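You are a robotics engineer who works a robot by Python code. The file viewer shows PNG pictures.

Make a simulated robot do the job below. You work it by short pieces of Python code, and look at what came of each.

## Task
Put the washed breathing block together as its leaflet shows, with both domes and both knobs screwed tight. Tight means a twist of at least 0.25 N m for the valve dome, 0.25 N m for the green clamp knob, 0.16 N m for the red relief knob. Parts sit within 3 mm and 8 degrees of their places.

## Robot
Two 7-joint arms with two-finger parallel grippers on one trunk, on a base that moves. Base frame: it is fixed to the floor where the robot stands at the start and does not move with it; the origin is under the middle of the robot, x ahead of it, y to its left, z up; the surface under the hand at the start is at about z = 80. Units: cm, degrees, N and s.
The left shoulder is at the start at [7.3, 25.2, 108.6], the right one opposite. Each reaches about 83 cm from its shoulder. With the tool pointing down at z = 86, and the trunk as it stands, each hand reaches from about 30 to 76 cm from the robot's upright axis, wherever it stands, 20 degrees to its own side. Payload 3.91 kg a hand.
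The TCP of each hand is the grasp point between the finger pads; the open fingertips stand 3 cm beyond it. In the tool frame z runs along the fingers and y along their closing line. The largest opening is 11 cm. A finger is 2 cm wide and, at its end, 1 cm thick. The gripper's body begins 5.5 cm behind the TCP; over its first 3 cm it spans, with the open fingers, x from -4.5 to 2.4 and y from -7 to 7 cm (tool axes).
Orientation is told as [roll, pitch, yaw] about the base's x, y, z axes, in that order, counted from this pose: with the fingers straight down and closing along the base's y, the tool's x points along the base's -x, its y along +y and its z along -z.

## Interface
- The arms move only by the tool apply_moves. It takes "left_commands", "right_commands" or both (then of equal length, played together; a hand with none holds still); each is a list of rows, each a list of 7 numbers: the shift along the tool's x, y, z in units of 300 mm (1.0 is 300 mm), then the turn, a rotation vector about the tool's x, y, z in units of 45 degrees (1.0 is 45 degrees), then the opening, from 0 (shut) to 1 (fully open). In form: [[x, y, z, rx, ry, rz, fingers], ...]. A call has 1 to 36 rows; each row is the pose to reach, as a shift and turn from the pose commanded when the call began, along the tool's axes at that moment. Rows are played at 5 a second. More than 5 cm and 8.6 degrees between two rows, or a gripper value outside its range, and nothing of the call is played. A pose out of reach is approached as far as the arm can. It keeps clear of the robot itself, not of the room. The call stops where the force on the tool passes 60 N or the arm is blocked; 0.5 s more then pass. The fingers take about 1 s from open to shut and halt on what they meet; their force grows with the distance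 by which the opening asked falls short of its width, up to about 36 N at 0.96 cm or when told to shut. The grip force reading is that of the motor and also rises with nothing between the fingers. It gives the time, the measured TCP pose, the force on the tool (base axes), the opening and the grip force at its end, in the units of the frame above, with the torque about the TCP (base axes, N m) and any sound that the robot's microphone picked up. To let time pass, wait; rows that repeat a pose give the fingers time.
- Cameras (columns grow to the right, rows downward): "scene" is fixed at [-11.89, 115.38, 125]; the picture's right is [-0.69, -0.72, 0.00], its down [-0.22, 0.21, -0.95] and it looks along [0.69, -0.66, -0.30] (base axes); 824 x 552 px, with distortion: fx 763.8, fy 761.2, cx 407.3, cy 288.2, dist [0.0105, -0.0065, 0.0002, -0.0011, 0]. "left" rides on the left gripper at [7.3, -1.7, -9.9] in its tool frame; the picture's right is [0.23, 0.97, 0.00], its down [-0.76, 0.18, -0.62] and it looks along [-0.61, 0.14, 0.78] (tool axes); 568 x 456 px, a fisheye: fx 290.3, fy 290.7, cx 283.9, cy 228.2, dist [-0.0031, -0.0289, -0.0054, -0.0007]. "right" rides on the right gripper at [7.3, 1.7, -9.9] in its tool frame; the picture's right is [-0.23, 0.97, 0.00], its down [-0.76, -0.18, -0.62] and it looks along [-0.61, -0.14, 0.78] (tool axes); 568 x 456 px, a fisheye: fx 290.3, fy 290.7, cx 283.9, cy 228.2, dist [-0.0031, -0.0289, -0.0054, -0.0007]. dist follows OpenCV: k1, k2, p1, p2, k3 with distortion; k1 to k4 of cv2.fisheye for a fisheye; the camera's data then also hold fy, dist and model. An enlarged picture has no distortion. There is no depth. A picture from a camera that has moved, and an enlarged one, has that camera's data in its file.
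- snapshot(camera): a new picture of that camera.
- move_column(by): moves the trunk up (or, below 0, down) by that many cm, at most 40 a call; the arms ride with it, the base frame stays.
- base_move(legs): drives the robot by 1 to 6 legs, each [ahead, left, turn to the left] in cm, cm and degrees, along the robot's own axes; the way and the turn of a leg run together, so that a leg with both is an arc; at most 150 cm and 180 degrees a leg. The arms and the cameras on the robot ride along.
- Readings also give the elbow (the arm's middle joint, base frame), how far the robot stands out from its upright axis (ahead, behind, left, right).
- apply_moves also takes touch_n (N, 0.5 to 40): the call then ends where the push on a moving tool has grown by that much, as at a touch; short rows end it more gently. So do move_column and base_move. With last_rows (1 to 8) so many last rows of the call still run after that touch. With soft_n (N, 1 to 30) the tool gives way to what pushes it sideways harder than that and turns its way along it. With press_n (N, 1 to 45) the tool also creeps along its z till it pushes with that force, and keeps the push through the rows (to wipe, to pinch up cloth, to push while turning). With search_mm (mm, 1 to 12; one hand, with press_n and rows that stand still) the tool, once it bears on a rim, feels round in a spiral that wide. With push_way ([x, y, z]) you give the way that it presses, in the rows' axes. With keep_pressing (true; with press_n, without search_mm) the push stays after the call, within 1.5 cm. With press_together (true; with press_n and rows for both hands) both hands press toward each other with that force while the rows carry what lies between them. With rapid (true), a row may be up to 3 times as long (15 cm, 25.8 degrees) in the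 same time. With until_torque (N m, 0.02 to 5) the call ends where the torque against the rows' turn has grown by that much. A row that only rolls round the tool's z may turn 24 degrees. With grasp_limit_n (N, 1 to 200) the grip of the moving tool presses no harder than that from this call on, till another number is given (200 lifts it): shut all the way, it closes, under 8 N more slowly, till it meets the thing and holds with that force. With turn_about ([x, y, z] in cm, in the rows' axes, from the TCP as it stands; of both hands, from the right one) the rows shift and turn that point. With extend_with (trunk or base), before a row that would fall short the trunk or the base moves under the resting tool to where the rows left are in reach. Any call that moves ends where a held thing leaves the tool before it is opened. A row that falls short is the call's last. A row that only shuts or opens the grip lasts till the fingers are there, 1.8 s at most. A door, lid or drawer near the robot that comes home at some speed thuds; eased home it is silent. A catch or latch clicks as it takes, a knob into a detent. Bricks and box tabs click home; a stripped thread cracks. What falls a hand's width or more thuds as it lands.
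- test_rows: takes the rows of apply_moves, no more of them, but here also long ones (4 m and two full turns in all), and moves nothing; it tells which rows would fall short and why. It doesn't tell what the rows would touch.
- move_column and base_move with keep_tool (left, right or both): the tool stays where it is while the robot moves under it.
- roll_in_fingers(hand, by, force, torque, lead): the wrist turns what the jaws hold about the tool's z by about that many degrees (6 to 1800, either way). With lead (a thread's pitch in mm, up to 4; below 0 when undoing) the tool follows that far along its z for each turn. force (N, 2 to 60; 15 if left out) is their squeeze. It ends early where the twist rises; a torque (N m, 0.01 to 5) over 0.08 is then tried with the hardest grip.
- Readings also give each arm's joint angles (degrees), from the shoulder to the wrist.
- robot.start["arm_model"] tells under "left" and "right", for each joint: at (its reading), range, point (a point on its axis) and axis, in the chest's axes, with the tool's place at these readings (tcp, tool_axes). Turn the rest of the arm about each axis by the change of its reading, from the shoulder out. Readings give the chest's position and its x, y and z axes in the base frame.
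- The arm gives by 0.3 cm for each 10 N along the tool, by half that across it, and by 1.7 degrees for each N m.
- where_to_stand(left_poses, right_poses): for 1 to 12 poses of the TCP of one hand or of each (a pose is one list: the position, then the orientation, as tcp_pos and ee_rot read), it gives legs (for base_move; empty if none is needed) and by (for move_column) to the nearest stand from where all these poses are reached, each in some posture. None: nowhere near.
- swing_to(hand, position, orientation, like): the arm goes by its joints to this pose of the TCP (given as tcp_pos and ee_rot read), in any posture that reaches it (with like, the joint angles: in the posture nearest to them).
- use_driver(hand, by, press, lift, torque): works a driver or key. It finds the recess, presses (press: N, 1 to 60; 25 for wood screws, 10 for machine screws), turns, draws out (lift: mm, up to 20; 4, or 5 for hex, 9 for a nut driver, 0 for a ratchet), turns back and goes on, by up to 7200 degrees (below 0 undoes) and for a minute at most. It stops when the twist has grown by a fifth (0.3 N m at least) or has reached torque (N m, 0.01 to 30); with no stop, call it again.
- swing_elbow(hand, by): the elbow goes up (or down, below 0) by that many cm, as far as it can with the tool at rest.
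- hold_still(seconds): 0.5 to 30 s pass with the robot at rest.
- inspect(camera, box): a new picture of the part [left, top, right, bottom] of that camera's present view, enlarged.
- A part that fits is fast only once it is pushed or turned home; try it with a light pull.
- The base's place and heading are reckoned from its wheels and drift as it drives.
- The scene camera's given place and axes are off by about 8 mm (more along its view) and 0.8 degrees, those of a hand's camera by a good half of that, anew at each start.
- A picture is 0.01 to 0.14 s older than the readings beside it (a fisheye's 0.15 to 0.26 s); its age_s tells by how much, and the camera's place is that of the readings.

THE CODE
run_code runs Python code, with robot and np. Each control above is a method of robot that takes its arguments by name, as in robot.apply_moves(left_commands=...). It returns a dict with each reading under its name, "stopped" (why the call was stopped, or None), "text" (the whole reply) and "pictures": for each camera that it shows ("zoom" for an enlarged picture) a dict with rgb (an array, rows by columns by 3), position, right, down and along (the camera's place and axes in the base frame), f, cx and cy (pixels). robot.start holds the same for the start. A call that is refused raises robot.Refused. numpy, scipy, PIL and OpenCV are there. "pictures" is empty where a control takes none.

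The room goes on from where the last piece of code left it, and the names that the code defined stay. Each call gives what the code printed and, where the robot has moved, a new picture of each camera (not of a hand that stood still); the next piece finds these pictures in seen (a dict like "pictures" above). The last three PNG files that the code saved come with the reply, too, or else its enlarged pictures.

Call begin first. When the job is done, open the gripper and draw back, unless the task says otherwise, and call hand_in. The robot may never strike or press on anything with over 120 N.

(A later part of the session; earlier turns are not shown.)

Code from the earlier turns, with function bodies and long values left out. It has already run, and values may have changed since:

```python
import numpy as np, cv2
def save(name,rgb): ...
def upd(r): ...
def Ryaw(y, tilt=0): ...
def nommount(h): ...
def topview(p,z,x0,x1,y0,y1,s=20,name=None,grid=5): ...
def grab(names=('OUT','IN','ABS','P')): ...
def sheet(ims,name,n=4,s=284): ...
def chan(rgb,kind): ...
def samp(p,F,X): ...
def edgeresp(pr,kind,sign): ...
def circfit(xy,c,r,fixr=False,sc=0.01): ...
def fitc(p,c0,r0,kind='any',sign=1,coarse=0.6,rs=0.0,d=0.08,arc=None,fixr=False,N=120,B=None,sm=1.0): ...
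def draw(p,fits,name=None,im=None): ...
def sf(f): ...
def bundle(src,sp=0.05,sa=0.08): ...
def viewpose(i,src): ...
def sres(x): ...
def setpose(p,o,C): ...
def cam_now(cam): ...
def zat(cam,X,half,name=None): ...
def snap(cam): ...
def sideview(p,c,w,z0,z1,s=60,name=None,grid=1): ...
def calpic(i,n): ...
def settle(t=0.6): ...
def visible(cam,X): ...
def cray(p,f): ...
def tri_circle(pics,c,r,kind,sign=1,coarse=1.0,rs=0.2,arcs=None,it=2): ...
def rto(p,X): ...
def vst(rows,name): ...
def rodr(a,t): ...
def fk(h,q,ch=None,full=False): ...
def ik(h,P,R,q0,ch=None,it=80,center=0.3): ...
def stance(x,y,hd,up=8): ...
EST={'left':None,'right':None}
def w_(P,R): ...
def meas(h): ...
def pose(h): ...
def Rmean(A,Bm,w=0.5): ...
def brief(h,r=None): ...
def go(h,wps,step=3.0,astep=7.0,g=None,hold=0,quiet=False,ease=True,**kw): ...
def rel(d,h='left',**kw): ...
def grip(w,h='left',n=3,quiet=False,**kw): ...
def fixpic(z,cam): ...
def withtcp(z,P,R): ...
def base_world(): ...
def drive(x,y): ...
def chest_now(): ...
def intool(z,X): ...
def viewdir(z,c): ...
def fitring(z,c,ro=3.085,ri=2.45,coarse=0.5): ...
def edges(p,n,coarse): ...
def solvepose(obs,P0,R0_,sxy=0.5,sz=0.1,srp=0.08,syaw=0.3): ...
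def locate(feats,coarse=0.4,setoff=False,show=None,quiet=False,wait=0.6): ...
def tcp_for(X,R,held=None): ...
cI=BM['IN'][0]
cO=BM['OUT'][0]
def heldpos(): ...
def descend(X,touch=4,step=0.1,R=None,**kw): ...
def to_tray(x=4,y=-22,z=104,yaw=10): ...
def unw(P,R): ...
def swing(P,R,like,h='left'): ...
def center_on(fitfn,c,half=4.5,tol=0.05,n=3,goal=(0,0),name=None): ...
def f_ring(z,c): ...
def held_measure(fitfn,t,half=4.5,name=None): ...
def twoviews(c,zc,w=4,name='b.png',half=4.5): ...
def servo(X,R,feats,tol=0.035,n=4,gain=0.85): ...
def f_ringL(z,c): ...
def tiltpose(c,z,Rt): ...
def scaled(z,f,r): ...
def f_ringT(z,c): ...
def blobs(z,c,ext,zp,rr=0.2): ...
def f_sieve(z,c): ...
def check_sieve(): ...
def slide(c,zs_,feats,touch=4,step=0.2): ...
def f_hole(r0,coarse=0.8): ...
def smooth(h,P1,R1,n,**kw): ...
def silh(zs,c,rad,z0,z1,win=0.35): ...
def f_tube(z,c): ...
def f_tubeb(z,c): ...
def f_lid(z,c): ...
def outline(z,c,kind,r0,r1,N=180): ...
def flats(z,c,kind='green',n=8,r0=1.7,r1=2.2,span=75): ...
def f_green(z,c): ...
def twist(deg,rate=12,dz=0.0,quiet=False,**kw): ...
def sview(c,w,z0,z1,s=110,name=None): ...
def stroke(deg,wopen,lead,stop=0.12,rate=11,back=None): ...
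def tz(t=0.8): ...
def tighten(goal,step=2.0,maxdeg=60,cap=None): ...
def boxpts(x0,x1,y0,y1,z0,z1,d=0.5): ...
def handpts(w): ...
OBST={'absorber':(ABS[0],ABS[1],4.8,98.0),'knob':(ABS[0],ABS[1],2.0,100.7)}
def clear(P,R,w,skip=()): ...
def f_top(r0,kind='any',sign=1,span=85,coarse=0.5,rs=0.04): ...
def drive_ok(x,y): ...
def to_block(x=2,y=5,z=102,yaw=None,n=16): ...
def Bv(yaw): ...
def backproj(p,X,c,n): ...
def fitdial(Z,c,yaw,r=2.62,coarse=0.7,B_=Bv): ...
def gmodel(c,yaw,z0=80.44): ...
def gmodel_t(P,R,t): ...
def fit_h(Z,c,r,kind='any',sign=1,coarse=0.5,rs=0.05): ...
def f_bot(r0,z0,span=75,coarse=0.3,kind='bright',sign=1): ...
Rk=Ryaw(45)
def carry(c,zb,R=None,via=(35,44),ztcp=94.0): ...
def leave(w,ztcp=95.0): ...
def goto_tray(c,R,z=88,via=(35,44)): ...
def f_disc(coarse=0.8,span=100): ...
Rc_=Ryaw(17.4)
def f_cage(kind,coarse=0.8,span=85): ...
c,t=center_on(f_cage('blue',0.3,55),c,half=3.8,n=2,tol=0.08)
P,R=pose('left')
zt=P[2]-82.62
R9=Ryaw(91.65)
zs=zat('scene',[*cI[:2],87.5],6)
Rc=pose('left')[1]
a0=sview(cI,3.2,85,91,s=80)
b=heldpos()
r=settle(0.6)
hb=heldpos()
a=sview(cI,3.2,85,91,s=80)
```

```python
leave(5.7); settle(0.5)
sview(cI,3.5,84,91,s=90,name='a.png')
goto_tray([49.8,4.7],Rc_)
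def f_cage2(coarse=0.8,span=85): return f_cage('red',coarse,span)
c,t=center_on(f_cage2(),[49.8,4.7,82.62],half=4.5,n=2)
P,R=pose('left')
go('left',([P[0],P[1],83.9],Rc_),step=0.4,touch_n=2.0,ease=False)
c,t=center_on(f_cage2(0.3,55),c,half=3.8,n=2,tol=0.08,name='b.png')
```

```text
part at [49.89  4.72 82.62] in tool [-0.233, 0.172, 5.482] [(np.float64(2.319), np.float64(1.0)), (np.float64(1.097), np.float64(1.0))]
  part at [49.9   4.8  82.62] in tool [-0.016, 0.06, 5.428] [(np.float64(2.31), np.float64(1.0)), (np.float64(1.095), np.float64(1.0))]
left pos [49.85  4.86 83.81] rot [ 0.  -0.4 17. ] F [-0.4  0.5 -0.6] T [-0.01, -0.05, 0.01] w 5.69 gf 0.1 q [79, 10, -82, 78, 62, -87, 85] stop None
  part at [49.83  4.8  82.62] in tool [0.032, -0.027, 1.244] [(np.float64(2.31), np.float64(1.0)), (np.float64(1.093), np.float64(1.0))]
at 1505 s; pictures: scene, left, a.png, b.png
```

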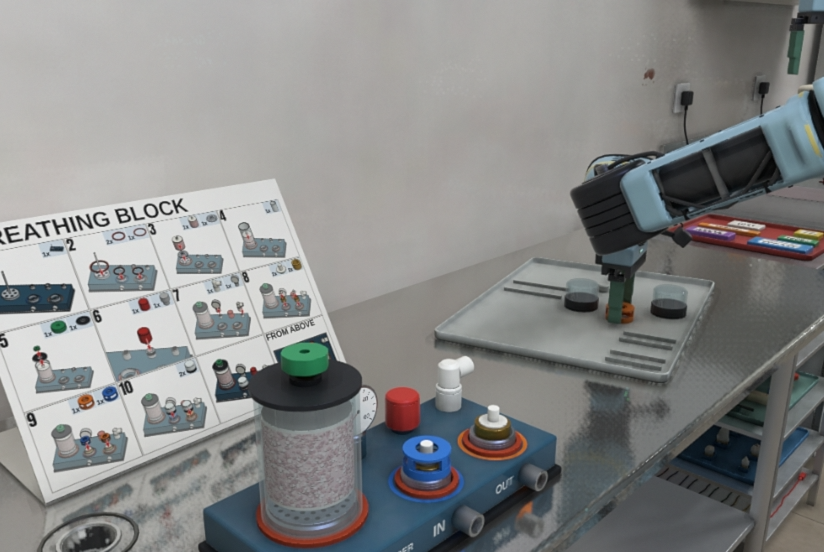

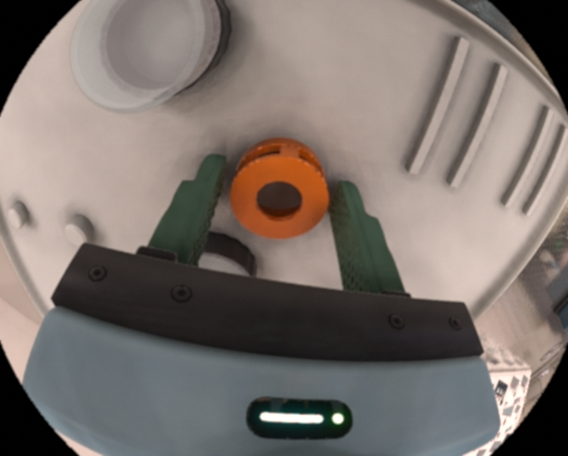

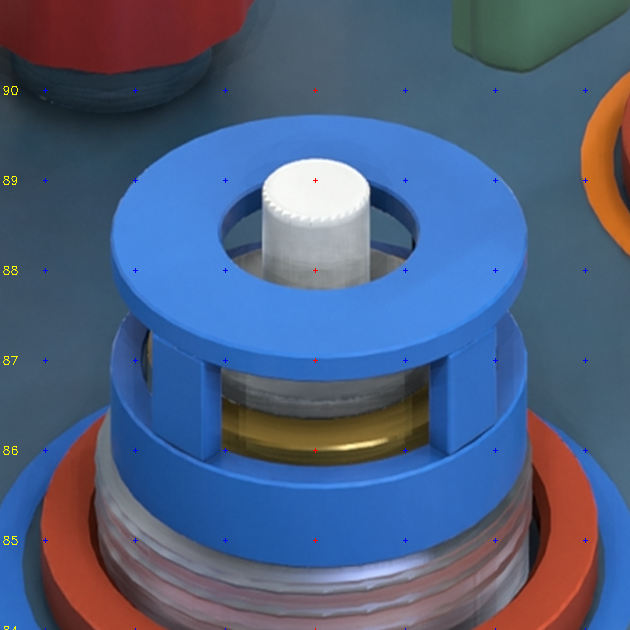

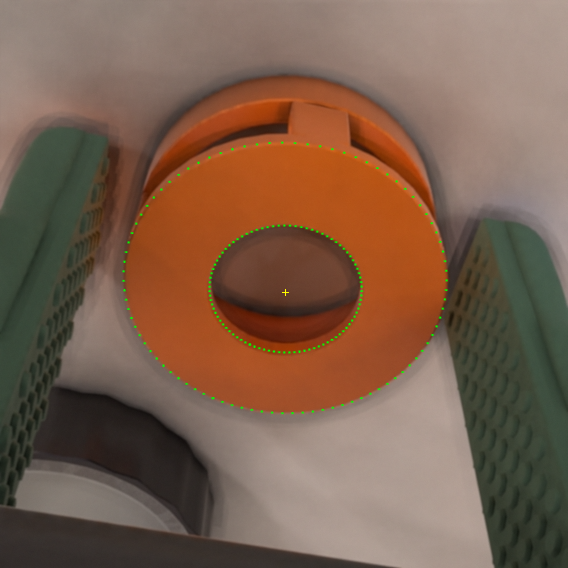

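```python
grip(0,n=4,grasp_limit_n=6,quiet=True); grip(0,n=3,grasp_limit_n=16); settle(0.5)
P,R=pose('left'); zt=1.21
go('left',(P+[0,0,1.5],R),step=0.3,quiet=True); r=settle(0.6); print(r['left_wrist_force'],r['left_gripper_width'])
tt=held_measure(f_cage2(0.3,55),[0,0,zt],half=3.8)
HELD=np.array([tt[0],tt[1],zt+2.15])
carry(cO,89.4,R9,ztcp=95)
tt=held_measure(f_cage2(0.3,55),[0,0,zt],half=3.8)
servo([cO[0],cO[1],89.4],R9,['IN','OUT'],tol=0.1,gain=0.7,n=2)
descend([cO[0],cO[1],87.6],touch=2.5,step=0.15)
servo([cO[0],cO[1],87.6],R9,['IN','OUT'],tol=0.05,gain=0.6,n=3)
twoviews(cO,88,3.5,'a.png',half=4)
```

```text
left pos [49.86  4.82 83.84] rot [ 0.3 -0.1 16.9] F [-0.5  0.3 -0.6] T [0.0, 0.01, 0.0] w 4.59 gf 13.8 q [79, 9, -82, 78, 62, -87, 85] stop None
[0.4, 0.2, 0.1] 4.59
  held [0.097, -0.019, 1.21] [(2.311, 1.0), (1.091, 1.0)]
loc [('OUT', np.float64(0.69))] corr [ 0.01  0.08 -0.03  0.    0.    0.  ] rms 0.001 P [33.519, 58.036, 94.995] rot [ 0.18  0.1  91.74]
left pos [33.55 57.93 92.74] rot [-0.1 -0.3 91.6] F [ 0.5 -0.1  0.5] T [0.04, 0.0, 0.01] w 4.59 gf 13.9 q [62, 99, -67, 113, 87, -67, 109] stop None
  held [0.169, -0.041, 1.209] [(2.274, 0.67), (1.076, 0.83)]
  servo err [-0.063, -0.016, 0.048] ang [-0.23  0.12 -0.1 ]
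left pos [33.47 57.9  91.02] rot [-0.1 -0.3 91.7] F [ 0.4 -0.4  0.1] T [-0.06, 0.04, 0.0] w 4.59 gf 13.4 q [61, 98, -68, 113, 85, -65, 109] stop None
  held bottom at [33.62 57.87 87.6 ]
  servo err [0.089, 0.016, -0.085] ang [-0.3   0.12 -0.07]
  servo err [0.018, -0.048, -0.082] ang [-0.27  0.17 -0.1 ]
  servo err [-0.056, 0.022, -0.076] ang [-0.28  0.11 -0.07]
at 1532 s; pictures: scene, left, a.png
```

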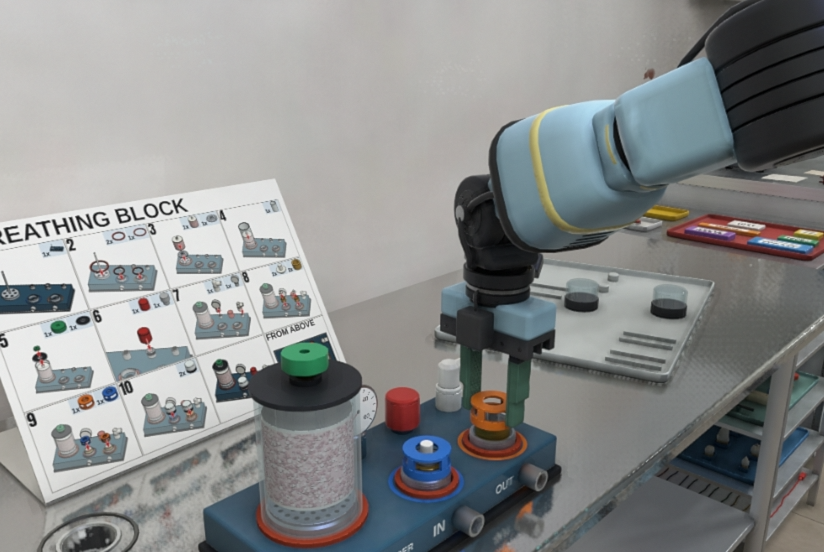

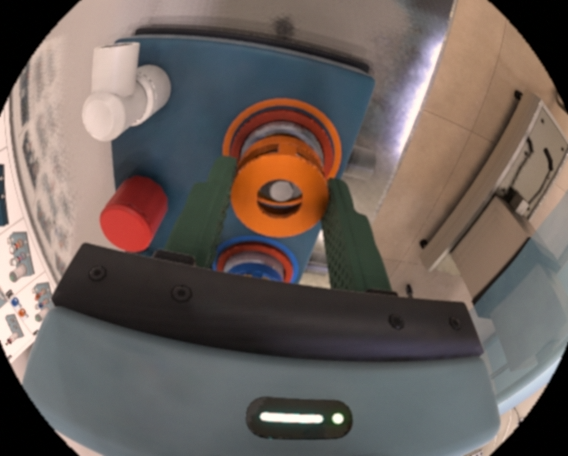

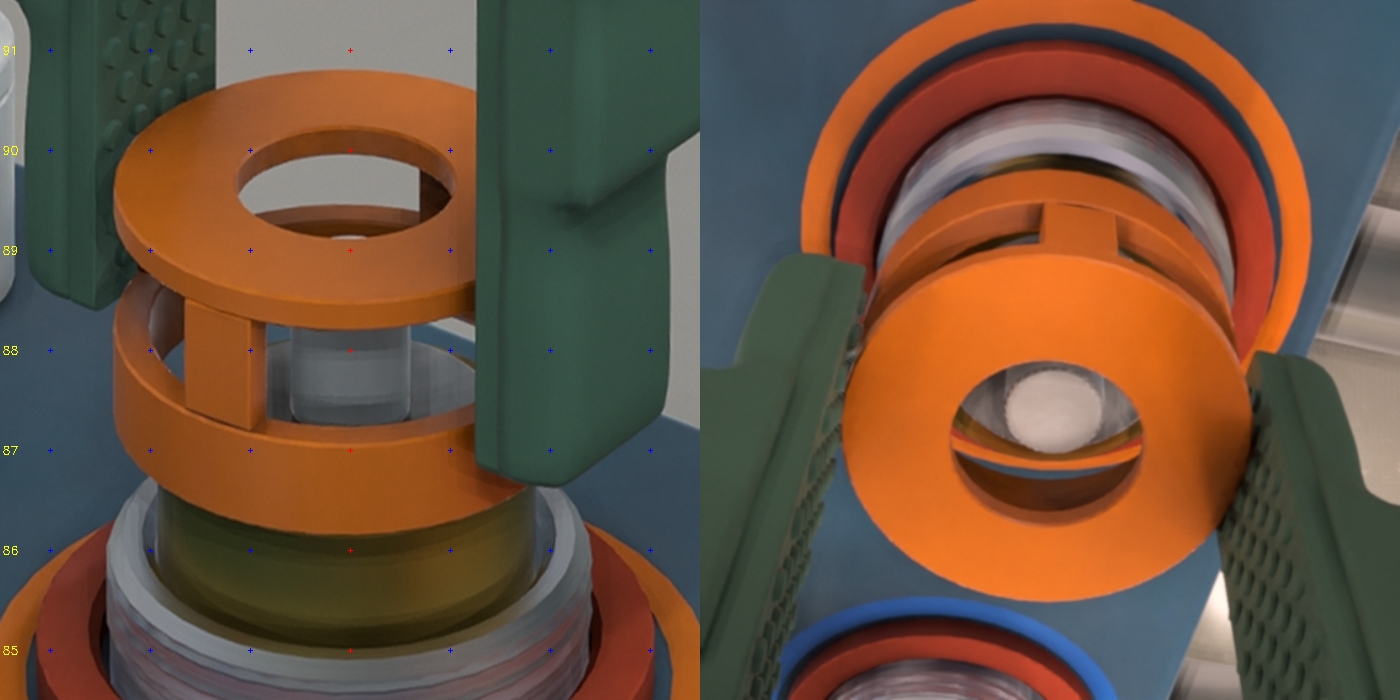

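```python
HELD=np.array([0.07,-0.03,3.5]); b=heldpos(); print(b)
r=descend([b[0]-0.03,b[1],85.9],touch=3,step=0.05); r=settle(0.6)
locate(['IN','OUT']); hb=heldpos(); print(hb)
a=sview(cO,3.5,84,91,s=80)
if hb[2]<86.45:
    leave(5.7); settle(0.5)
    b_=sview(cO,3.5,84,91,s=80); vst([[a,b_]],'a.png')
    locate(['OUT']); P,R=pose('left'); z=withtcp(zat('left',[*cO[:2],88],4),P,R); EST['left']=(P,R)
    f=fitc(z,[*cO[:2],88.42],1.09,'red',-1,coarse=0.3,rs=0.03); print(f['c'],f['r'],cO); draw(z,[f],'b.png')
else: save('a.png',a)
```

```text
[33.68 57.87 87.54]
left pos [33.48 57.84 89.85] rot [-0.1 -0.3 91.7] F [-0.4  0.4  0.7] T [-0.01, -0.02, -0.01] w 4.59 gf 13.2 q [60, 97, -69, 112, 84, -63, 109] stop stopped in row 29 (left hand): the force on the tool changed by as much as was asked; the commanded pose now lies on the row's line, as far along as the tool got
   >> stopped in row 29 (left hand): the force on the tool changed by as much as was asked; the commanded pose now lies on the row's line, as far along as the tool got
  held bottom at [33.51 57.79 86.35]
loc [('IN', np.float64(0.39)), ('OUT', np.float64(0.51))] corr [ 0.08  0.06  0.01 -0.02  0.    0.04] rms 0.003 P [33.598, 57.88, 89.842] rot [-0.16 -0.3  91.75]
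[33.64 57.83 86.34]
loc [('OUT', np.float64(0.74))] corr [ 0.09  0.05 -0.01 -0.    0.    0.  ] rms 0.001 P [33.589, 57.956, 95.067] rot [-0.17 -0.3  91.66]
[33.61 57.84 88.42] 1.103319466719595 [33.62 57.87 84.83]
at 1544 s; pictures: scene, left, a.png, b.png
```

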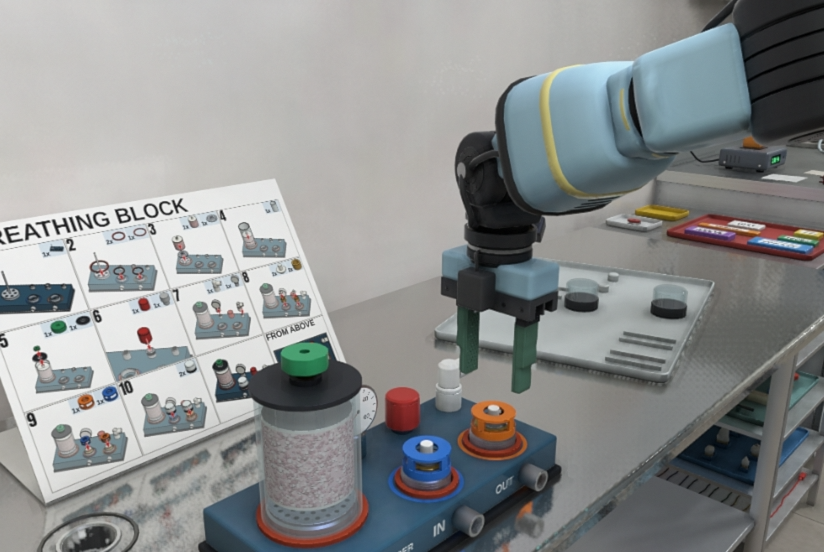

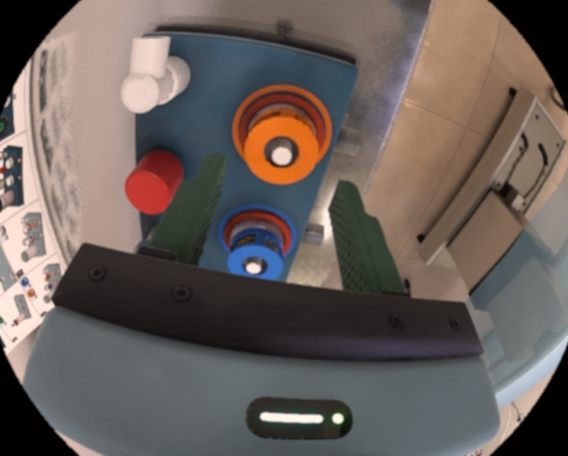

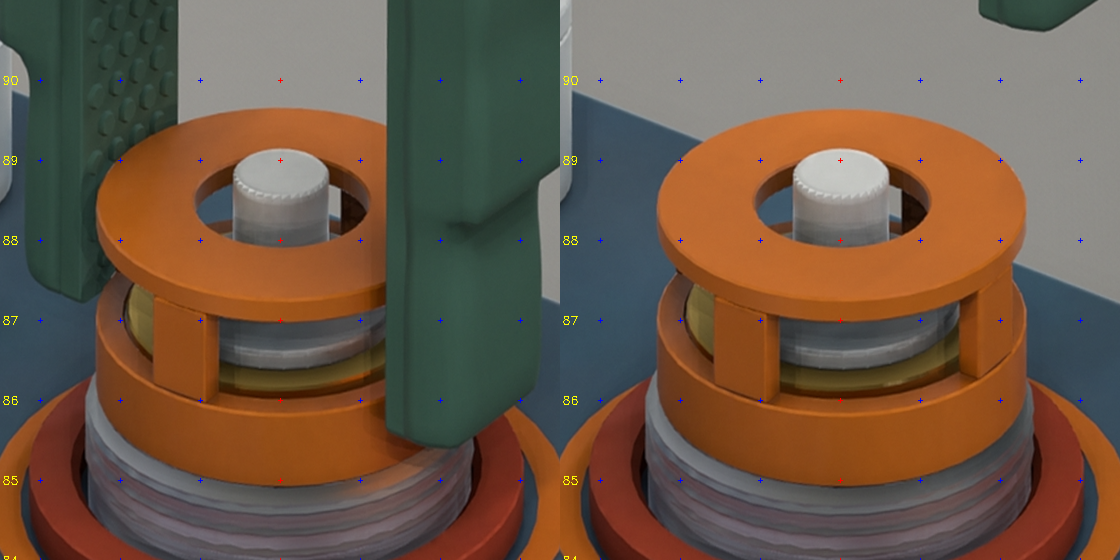

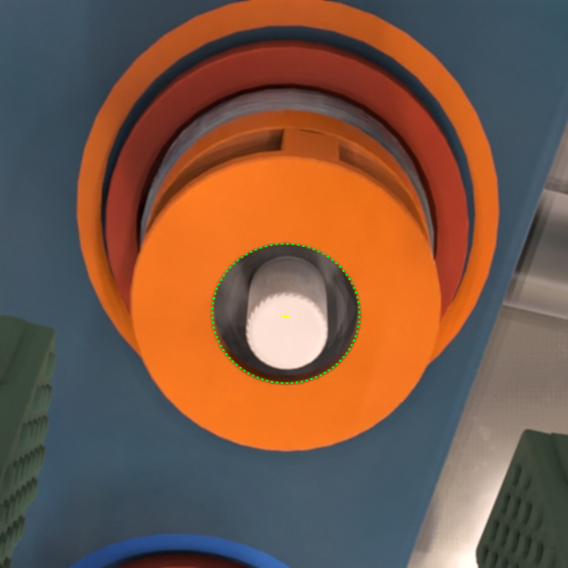

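```python
OBST['IN']=(cI[0],cI[1],2.95,89.3); OBST['OUT']=(cO[0],cO[1],2.95,89.3)
grip(7.2,n=2,quiet=True,grasp_limit_n=200)
goto_tray([57.9,4.1],Rk,z=90)
settle(0.6); z=zat('left',[57.9,4.1,82.5],5)
cD0=np.array([57.9,4.1,84.45]); a=viewdir(z,cD0)
f1=fitc(z,cD0,2.7,'any',1,coarse=0.7,rs=0.12,arc=(a-80,a+80)); f2=fitc(z,[57.9,4.1,80.48],2.88,'dark',1,coarse=0.7,rs=0.08,arc=(a+180-60,a+180+60),d=0.12)
for f in (f1,f2): print(f['c'],f['r'],f['inl'],intool(z,f['c']))
vst([[z['rgb'],draw(z,[f1,f2])]],'a.png')
sview([45.8,-3.5],4,79.5,86,s=90,name='b.png')
```

```text
[57.93  4.23 84.45] 2.814335829992184 1.0 [-0.15  0.17  5.59]
[57.9   4.15 80.48] 2.9435902203446362 0.575 [-0.07  0.15  9.56]
at 1551 s; pictures: scene, left, a.png, b.png
```

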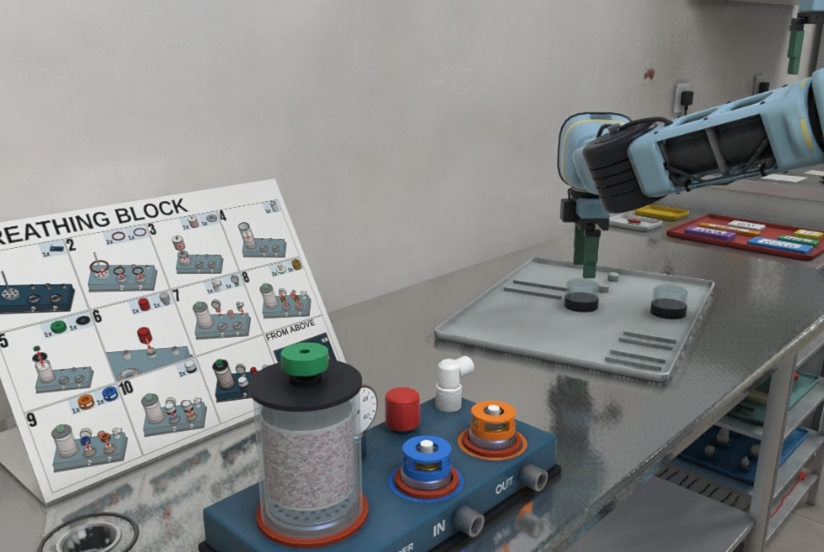

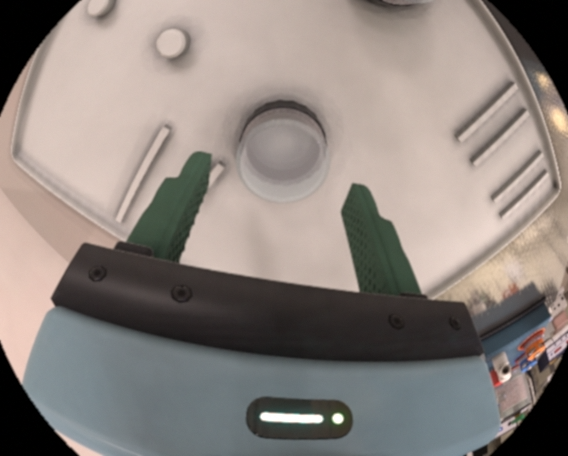

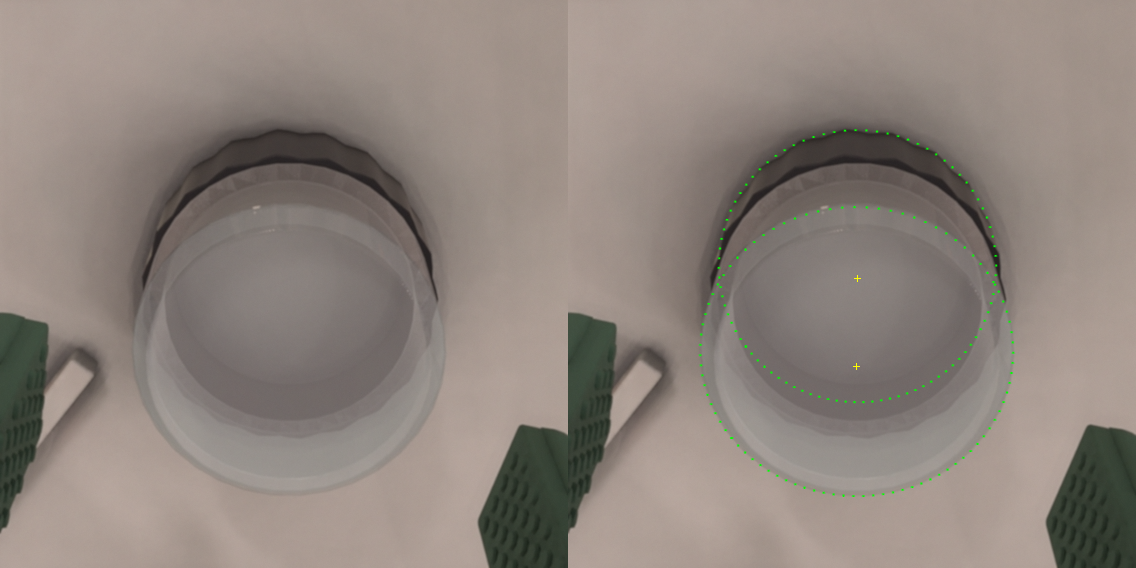

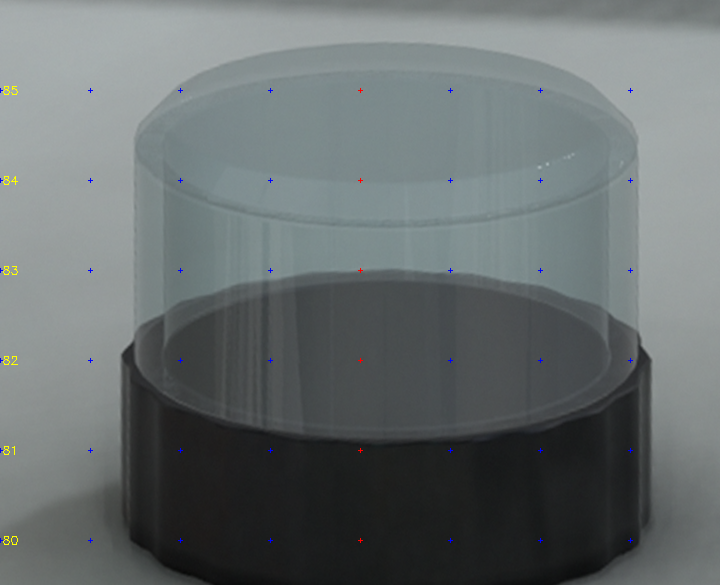

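```python
z=zat('left',[58.5,3.5,81],9)
im=topview(z,80.95,50,67,-4,12,s=40,grid=1)
for yaw,col in ((45,(255,0,0)),(17,(0,255,0))):
    R=Ryaw(yaw)
    for s in(1,-1):
        pts=[np.array([57.92,4.19,0])+R@np.array([x,s*y,0]) for x,y in((-1,3.4),(1,3.4),(1,4.45),(-1,4.45))]
        cv2.polylines(im,[np.array([[(12-p[1])*40,(67-p[0])*40] for p in pts],np.int32)],True,col,1)
save('a.png',im)
```

```text
at 1551 s; pictures: a.png
```

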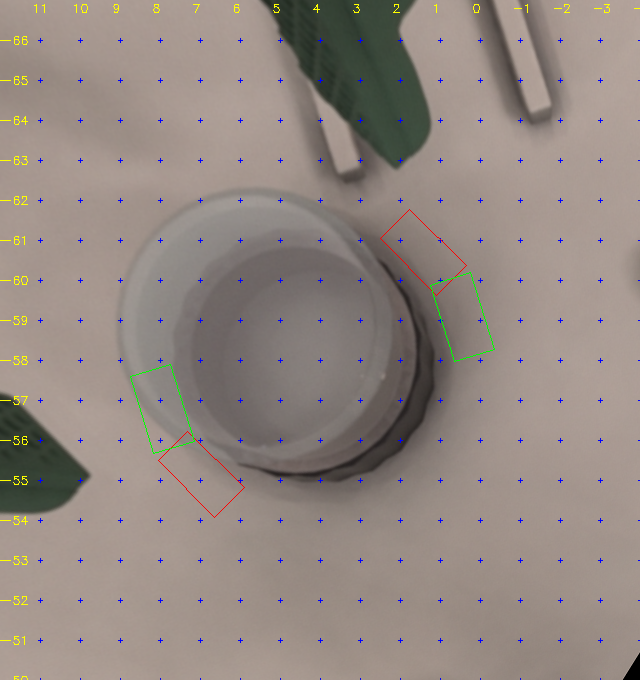

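```python
def f_dome(coarse=0.6,span=70):
    def fn(z,c):
        c=np.array(c,float); a=viewdir(z,c)
        f1=fitc(z,c,2.8,'any',1,coarse=coarse,rs=0.03,arc=(a-span,a+span))
        f2=fitc(z,[f1['c'][0],f1['c'][1],c[2]-3.98],2.93,'dark',1,coarse=0.3,rs=0.0,fixr=True,arc=(a+180-55,a+180+55),d=0.12)
        print('   collar foot',np.round(intool(z,f2['c']),3).tolist()); return f1['c'],[f1,f2]
    return fn
grip(6.9,n=2,quiet=True)
c,t=center_on(f_dome(),[57.92,4.2,84.42],half=5,n=2)
P,R=pose('left')
go('left',([P[0],P[1],83.8],Rk),step=0.4,touch_n=2.0,ease=False)
c,t=center_on(f_dome(0.3,45),c,half=4.5,n=2,tol=0.08,name='a.png')
```

```text
collar foot [-0.061, 0.134, 9.601]
  part at [57.94  4.22 84.42] in tool [-0.149, 0.159, 5.621] [(np.float64(2.817), np.float64(1.0)), (np.float64(2.93), np.float64(0.61))]
   collar foot [0.105, -0.015, 9.532]
  part at [57.88  4.26 84.42] in tool [0.044, -0.001, 5.552] [(np.float64(2.808), np.float64(1.0)), (np.float64(2.93), np.float64(0.69))]
left pos [58.    4.22 83.84] rot [ 0.   0.1 45. ] F [-0.2  0.9 -0.6] T [0.0, 0.04, 0.02] w 6.87 gf 0.1 q [82, -1, -76, 50, 62, -84, 95] stop None
   collar foot [0.149, 0.045, 3.328]
  part at [57.95  4.28 84.42] in tool [-0.051, 0.073, -0.652] [(np.float64(2.659), np.float64(0.73)), (np.float64(2.93), np.float64(0.67))]
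Traceback (most recent call last):
  File "code147", line 12, in <module>
    c,t=center_on(f_dome(0.3,45),c,half=4.5,n=2,tol=0.08,name='a.png')
        ~~~~~~~~~^^^^^^^^^^^^^^^^^^^^^^^^^^^^^^^^^^^^^^^^^^^^^^^^^^^^^
  File "code34", line 5, in center_on
    settle(); z=zat('left',c,half); c,fs=fitfn(z,c); t=intool(z,c); EST['left']=z['tcp']
                                         ~~~~~^^^^^
  File "code147", line 5, in fn
    f2=fitc(z,[f1['c'][0],f1['c'][1],c[2]-3.98],2.93,'dark',1,coarse=0.3,rs=0.0,fixr=True,arc=(a+180-55,a+180+55),d=0.12)
               ~~^^^^^
TypeError: 'NoneType' object is not subscriptable
at 1559 s; pictures: scene, left, 1995_zoom.png, 1998_zoom.png, 2001_zoom.png
```

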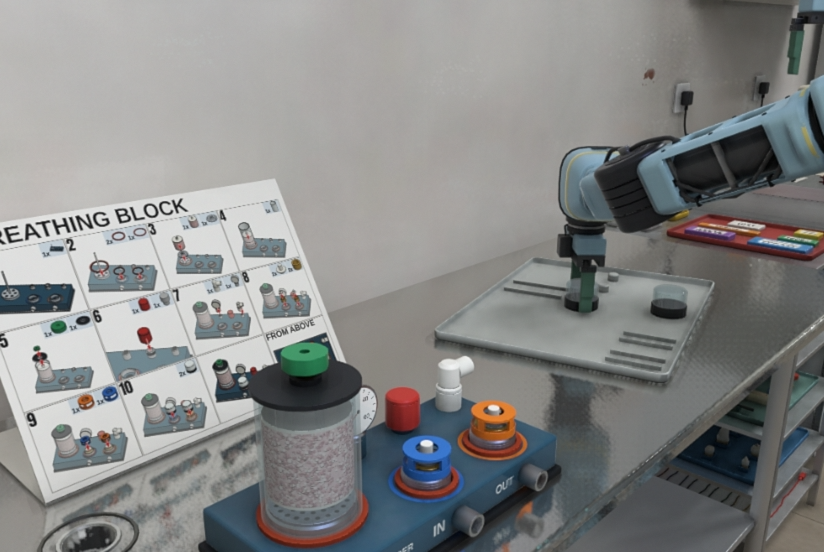

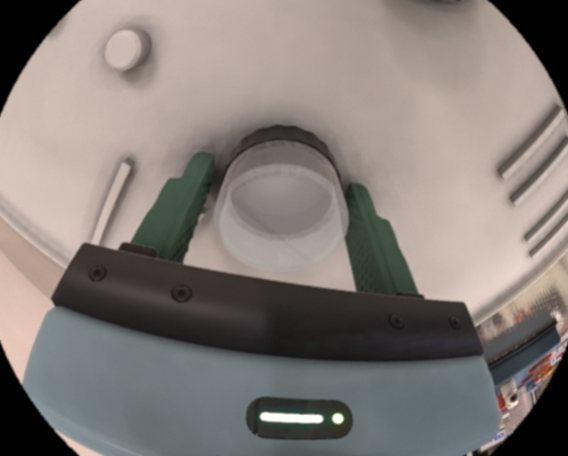

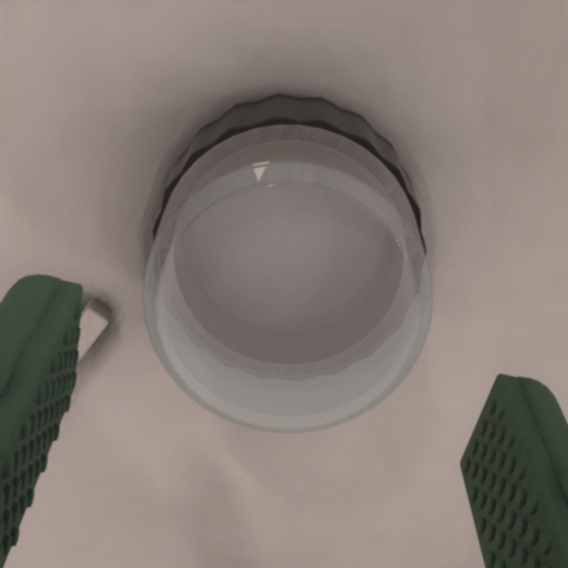

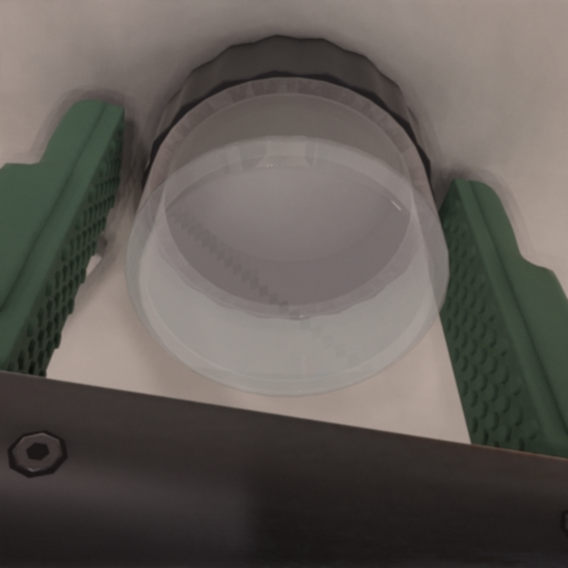

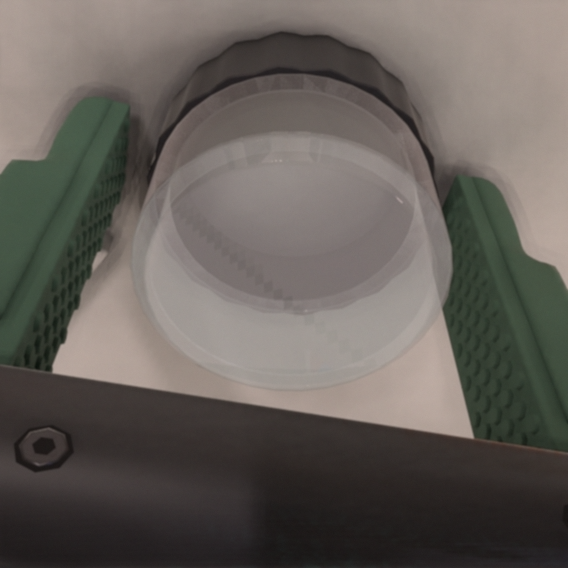

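```python
def f_dome2(coarse=0.3):
    def fn(z,c):
        c=np.array(c,float); a=viewdir(z,c)
        f1=fitc(z,c,2.8,'bright',1,coarse=coarse,rs=0.03,arc=(a+180-62,a+180+62),d=0.06)
        f2=fitc(z,[f1['c'][0],f1['c'][1],c[2]-1.56],2.93,'dark',1,coarse=0.3,rs=0.0,fixr=True,arc=(a+180-55,a+180+55),d=0.12)
        print('   collar foot',np.round(intool(z,f2['c']),3).tolist()); return f1['c'],[f1,f2]
    return fn
c,t=center_on(f_dome2(),[57.9,4.25,82.0],half=4.5,n=3,tol=0.07,name='a.png')
grip(0,n=5,grasp_limit_n=8,quiet=True); grip(0,n=3,grasp_limit_n=200); settle(0.5)
P,R=pose('left'); zt=P[2]-82.0
go('left',(P+[0,0,1.5],R),step=0.3,quiet=True); r=settle(0.6); print(r['left_wrist_force'],r['left_gripper_width'])
tt=held_measure(f_dome2(),[0,0,zt],half=4.5,name='b.png')
```

```text
collar foot [0.164, 0.053, 3.333]
  part at [57.88  4.21 82.  ] in tool [0.059, 0.07, 1.773] [(np.float64(2.832), np.float64(1.0)), (np.float64(2.93), np.float64(0.58))]
   collar foot [0.15, -0.063, 3.335]
  part at [57.91  4.27 82.  ] in tool [0.05, -0.033, 1.775] [(np.float64(2.834), np.float64(1.0)), (np.float64(2.93), np.float64(0.61))]
left pos [57.89  4.31 83.81] rot [ 0.  0. 45.] F [ 0.7 -0.4 -0.5] T [-0.02, -0.03, 0.02] w 5.76 gf 33.8 q [82, -1, -76, 51, 62, -84, 96] stop None
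[-0.6, -1.4, 0.1] 5.76
   collar foot [0.137, -0.002, 3.335]
  held [0.051, 0.006, 1.775] [(2.833, 1.0), (2.93, 0.58)]
at 1567 s; pictures: scene, left, a.png, b.png
```

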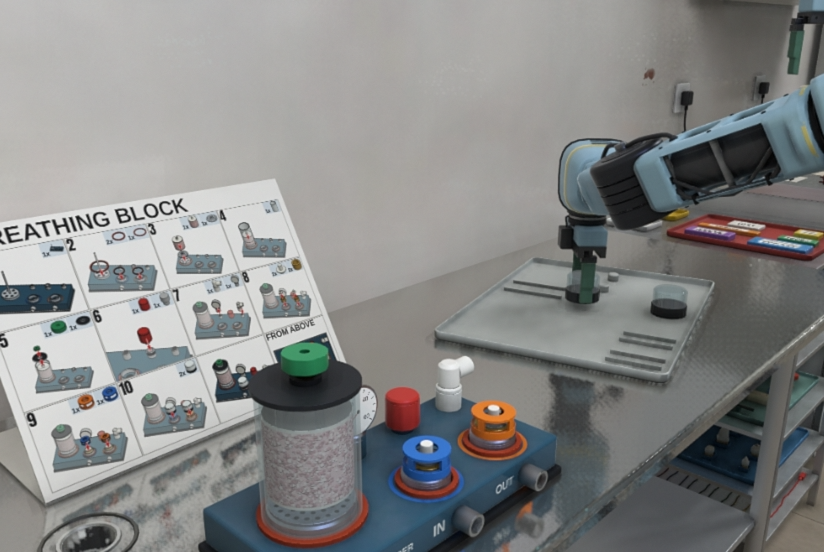

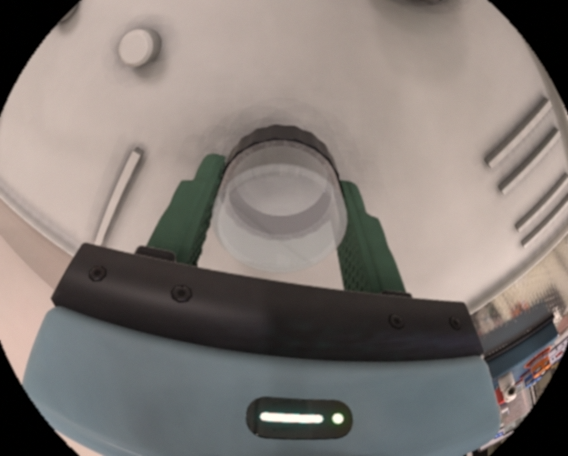

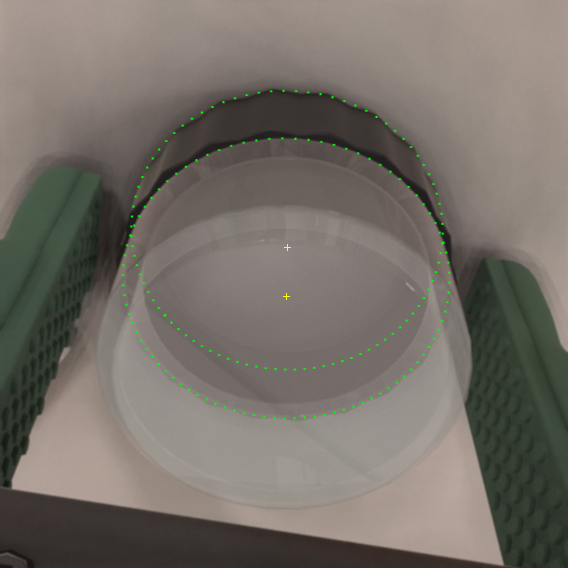

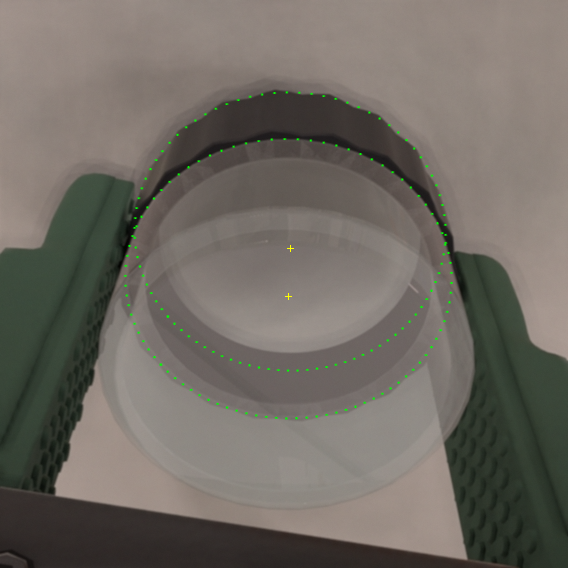

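```python
HELD=np.array([0.09,0.0,3.3])
carry(cI,89.5,Rk,ztcp=96)
servo([cI[0],cI[1],89.5],Rk,['IN','OUT'],tol=0.04,gain=0.7,n=3)
tt=held_measure(f_dome2(),[0,0,zt],half=4.5)
zs=zat('scene',[*cI[:2],90],7.5); b=heldpos()
silh(zs,cI,2.93,89.8,90.8,win=0.25); silh(zs,cI,2.8,91.5,92.2,win=0.15); silh(zs,cI,2.8,92.6,93.3,win=0.15); silh(zs,cI,2.42,85.6,86.0,win=0.2); silh(zs,cI,2.3,86.5,86.9,win=0.2)
print(b)
sideview(zs,cI,4,84,95,s=80,name='a.png')
```

```text
loc [('IN', np.float64(0.62)), ('OUT', np.float64(0.69))] corr [ 0.09  0.06  0.02 -0.02 -0.    0.04] rms 0.002 P [33.375, 68.203, 95.942] rot [-0.02 -0.08 45.11]
left pos [33.38 68.11 92.86] rot [ 0.   0.1 45. ] F [ 0.2 -0.6 -0.8] T [-0.02, 0.01, -0.03] w 5.74 gf 31.6 q [65, 100, -70, 95, 95, -67, 41] stop None
  servo err [-0.0, 0.035, -0.048] ang [ 0.03  0.05 -0.07]
   collar foot [0.15, -0.012, 3.335]
  held [0.062, 0.004, 1.775] [(2.829, 1.0), (2.93, 0.44)]
  silhouette z 89.8-90.8: offset 0.064 radius 2.926  right dir [-0.72 -0.7 ]
  silhouette z 91.5-92.2: offset 0.071 radius 2.789  right dir [-0.72 -0.7 ]
  silhouette z 92.6-93.3: offset 0.079 radius 2.796  right dir [-0.72 -0.7 ]
  silhouette z 85.6-86.0: offset -0.019 radius 2.427  right dir [-0.72 -0.7 ]
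  silhouette z 86.5-86.9: offset 0.039 radius 2.319  right dir [-0.72 -0.7 ]
[33.32 68.1  89.55]
at 1582 s; pictures: scene, left, a.png
```

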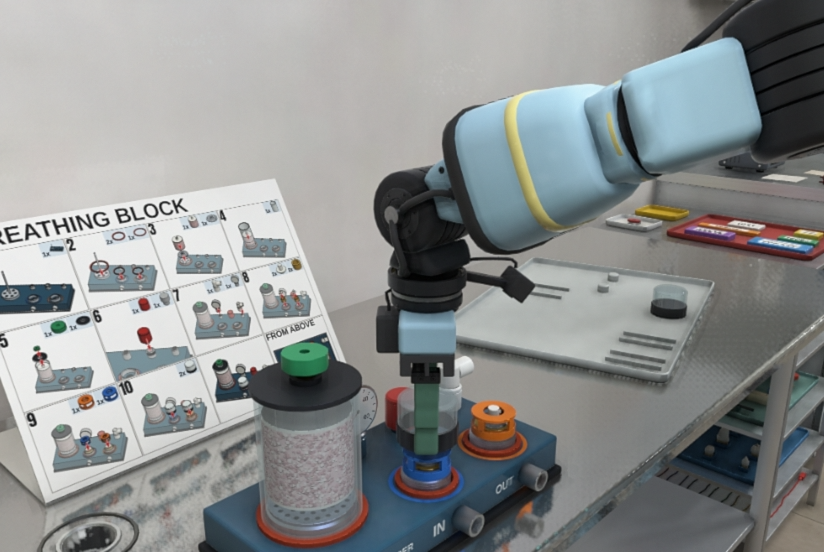

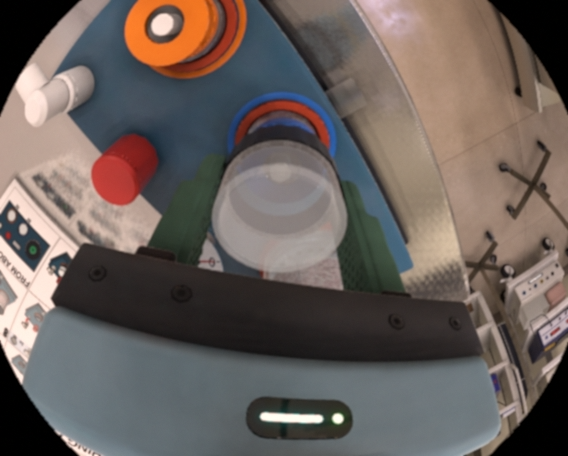

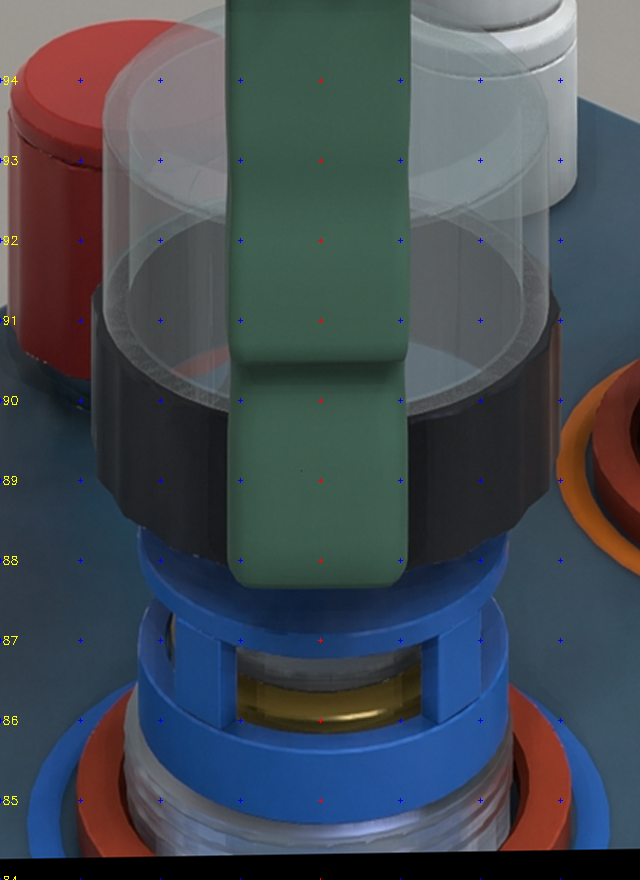

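```python
HELD=np.array([0.145,0.0,3.3]); Rw=Ryaw(115)
print(clear(tcp_for([*cI[:2],85.3],Rw),Rw,6.8,skip=('IN',)),clear(tcp_for([*cI[:2],85.3],Ryaw(28)),Ryaw(28),6.8,skip=('IN',)))
smooth('left',tcp_for([*cI[:2],89.3],Rw),Rw,14,quiet=True)
servo([cI[0],cI[1],89.3],Rw,['IN','OUT'],tol=0.04,gain=0.7,n=3)
descend([cI[0],cI[1],87.0],touch=2.5,step=0.1)
servo([cI[0],cI[1],87.0],Rw,['IN','OUT'],tol=0.04,gain=0.6,n=3)
twoviews(cI,87.5,4,'a.png',half=4.5)
```

```text
{'absorber': 1.4, 'knob': 4.1, 'p2': 5.9, 'gauge': 1.0, 'elbow': 7.7, 'spout': 9.2, 'OUT': 5.5} {'absorber': 1.2, 'knob': 4.0, 'p2': 3.9, 'gauge': 1.5, 'elbow': 8.6, 'spout': 10.8, 'OUT': 2.6}
  servo err [0.008, 0.036, 0.016] ang [ 0.08 -0.17 -0.09]
left pos [33.15 68.28 90.34] rot [  0.3   0.1 115.1] F [ 0.6  0.3 -0.8] T [-0.04, 0.0, -0.01] w 5.74 gf 32.1 q [63, 98, -72, 93, 95, -64, 110] stop None
  held bottom at [33.32 68.14 87.  ]
  servo err [0.04, -0.069, -0.05] ang [ 0.09 -0.21 -0.06]
  servo err [-0.038, 0.001, -0.033] ang [ 0.11 -0.23 -0.06]
at 1593 s; pictures: scene, left, a.png
```

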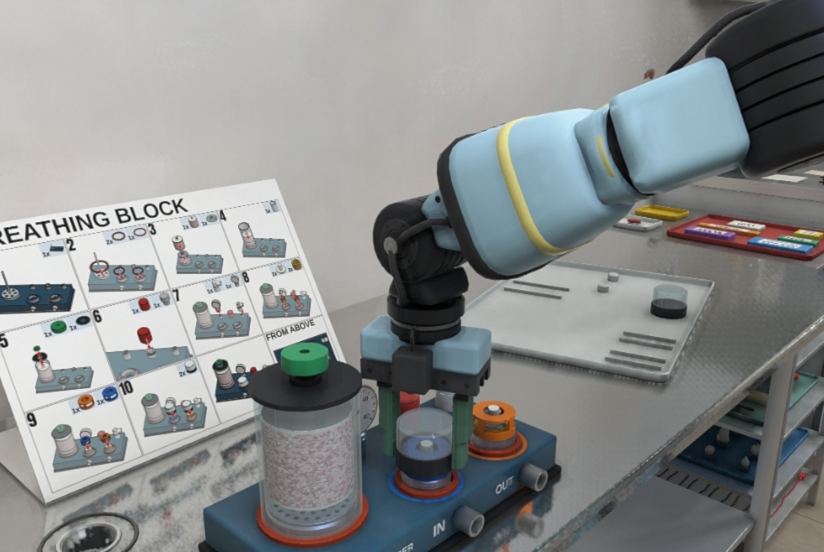

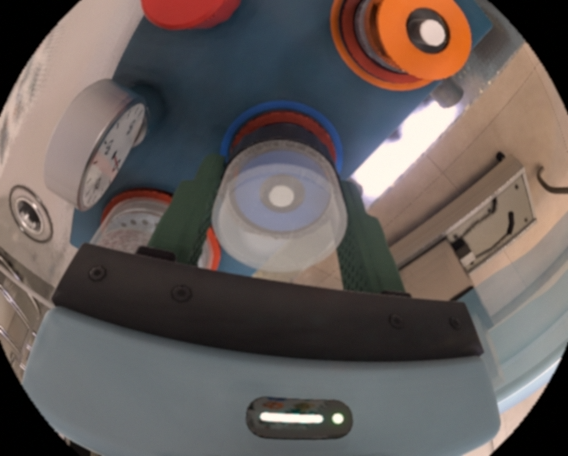

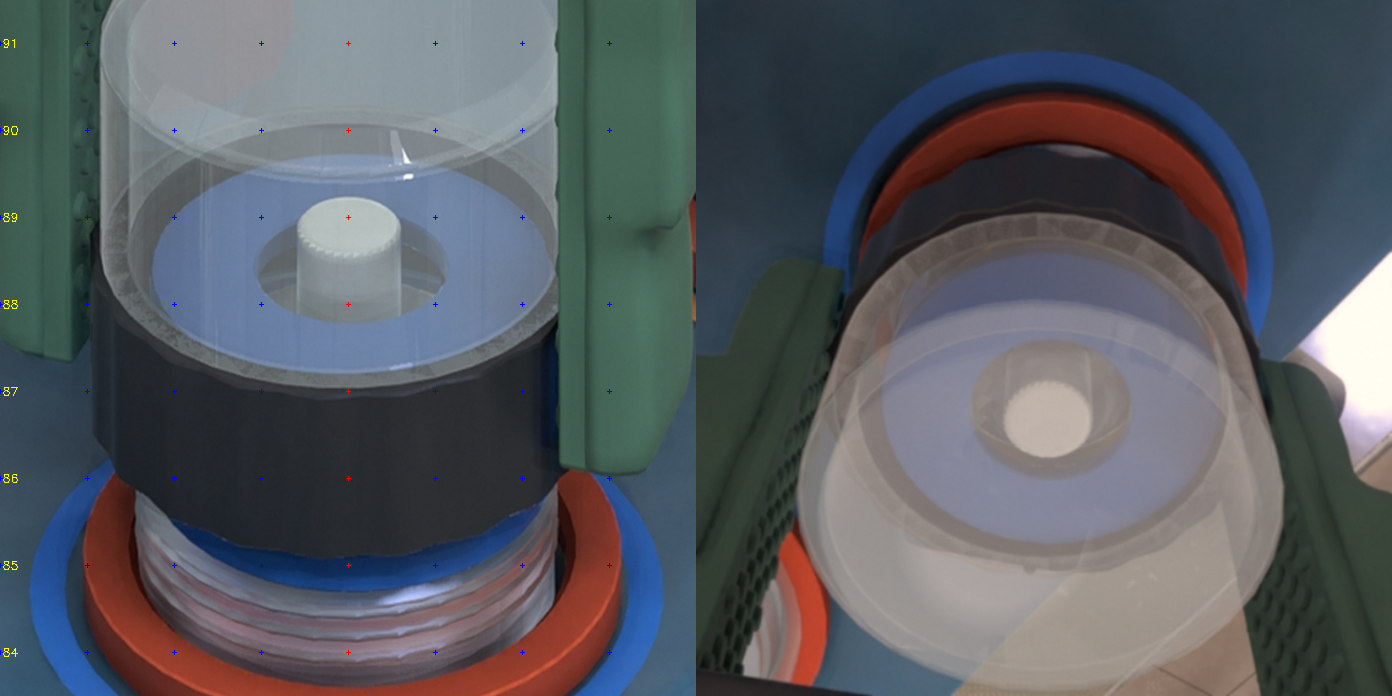

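```python
b=heldpos()
r=descend([cI[0],cI[1],85.4],touch=3,step=0.05); r=settle(0.6); brief('left')
locate(['IN','OUT']); print(heldpos())
twoviews(cI,87.5,4,'a.png',half=4.5)
```

```text
left pos [33.19 68.22 89.52] rot [  0.3   0.1 115.1] F [-0.7 -1.3  0.5] T [-0.01, -0.02, -0.03] w 5.74 gf 31.6 q [63, 98, -72, 93, 95, -62, 110] stop stopped in row 18 (left hand): the force on the tool changed by as much as was asked; the commanded pose now lies on the row's line, as far along as the tool got
   >> stopped in row 18 (left hand): the force on the tool changed by as much as was asked; the commanded pose now lies on the row's line, as far along as the tool got
  held bottom at [33.23 68.08 86.22]
left pos [33.19 68.22 89.52] rot [  0.3   0.1 115.1] F [-0.5  0.1 -0.1] T [-0.01, -0.03, 0.01] w 5.74 gf 31.9 q [63, 98, -72, 93, 95, -62, 111] stop None
loc [('IN', np.float64(0.5)), ('OUT', np.float64(0.68))] corr [ 0.05  0.07  0.01  0.01 -0.02 -0.03] rms 0.005 P [33.255, 68.278, 89.477] rot [  0.21   0.01 115.05]
[33.31 68.14 86.18]
at 1598 s; pictures: scene, left, a.png
```

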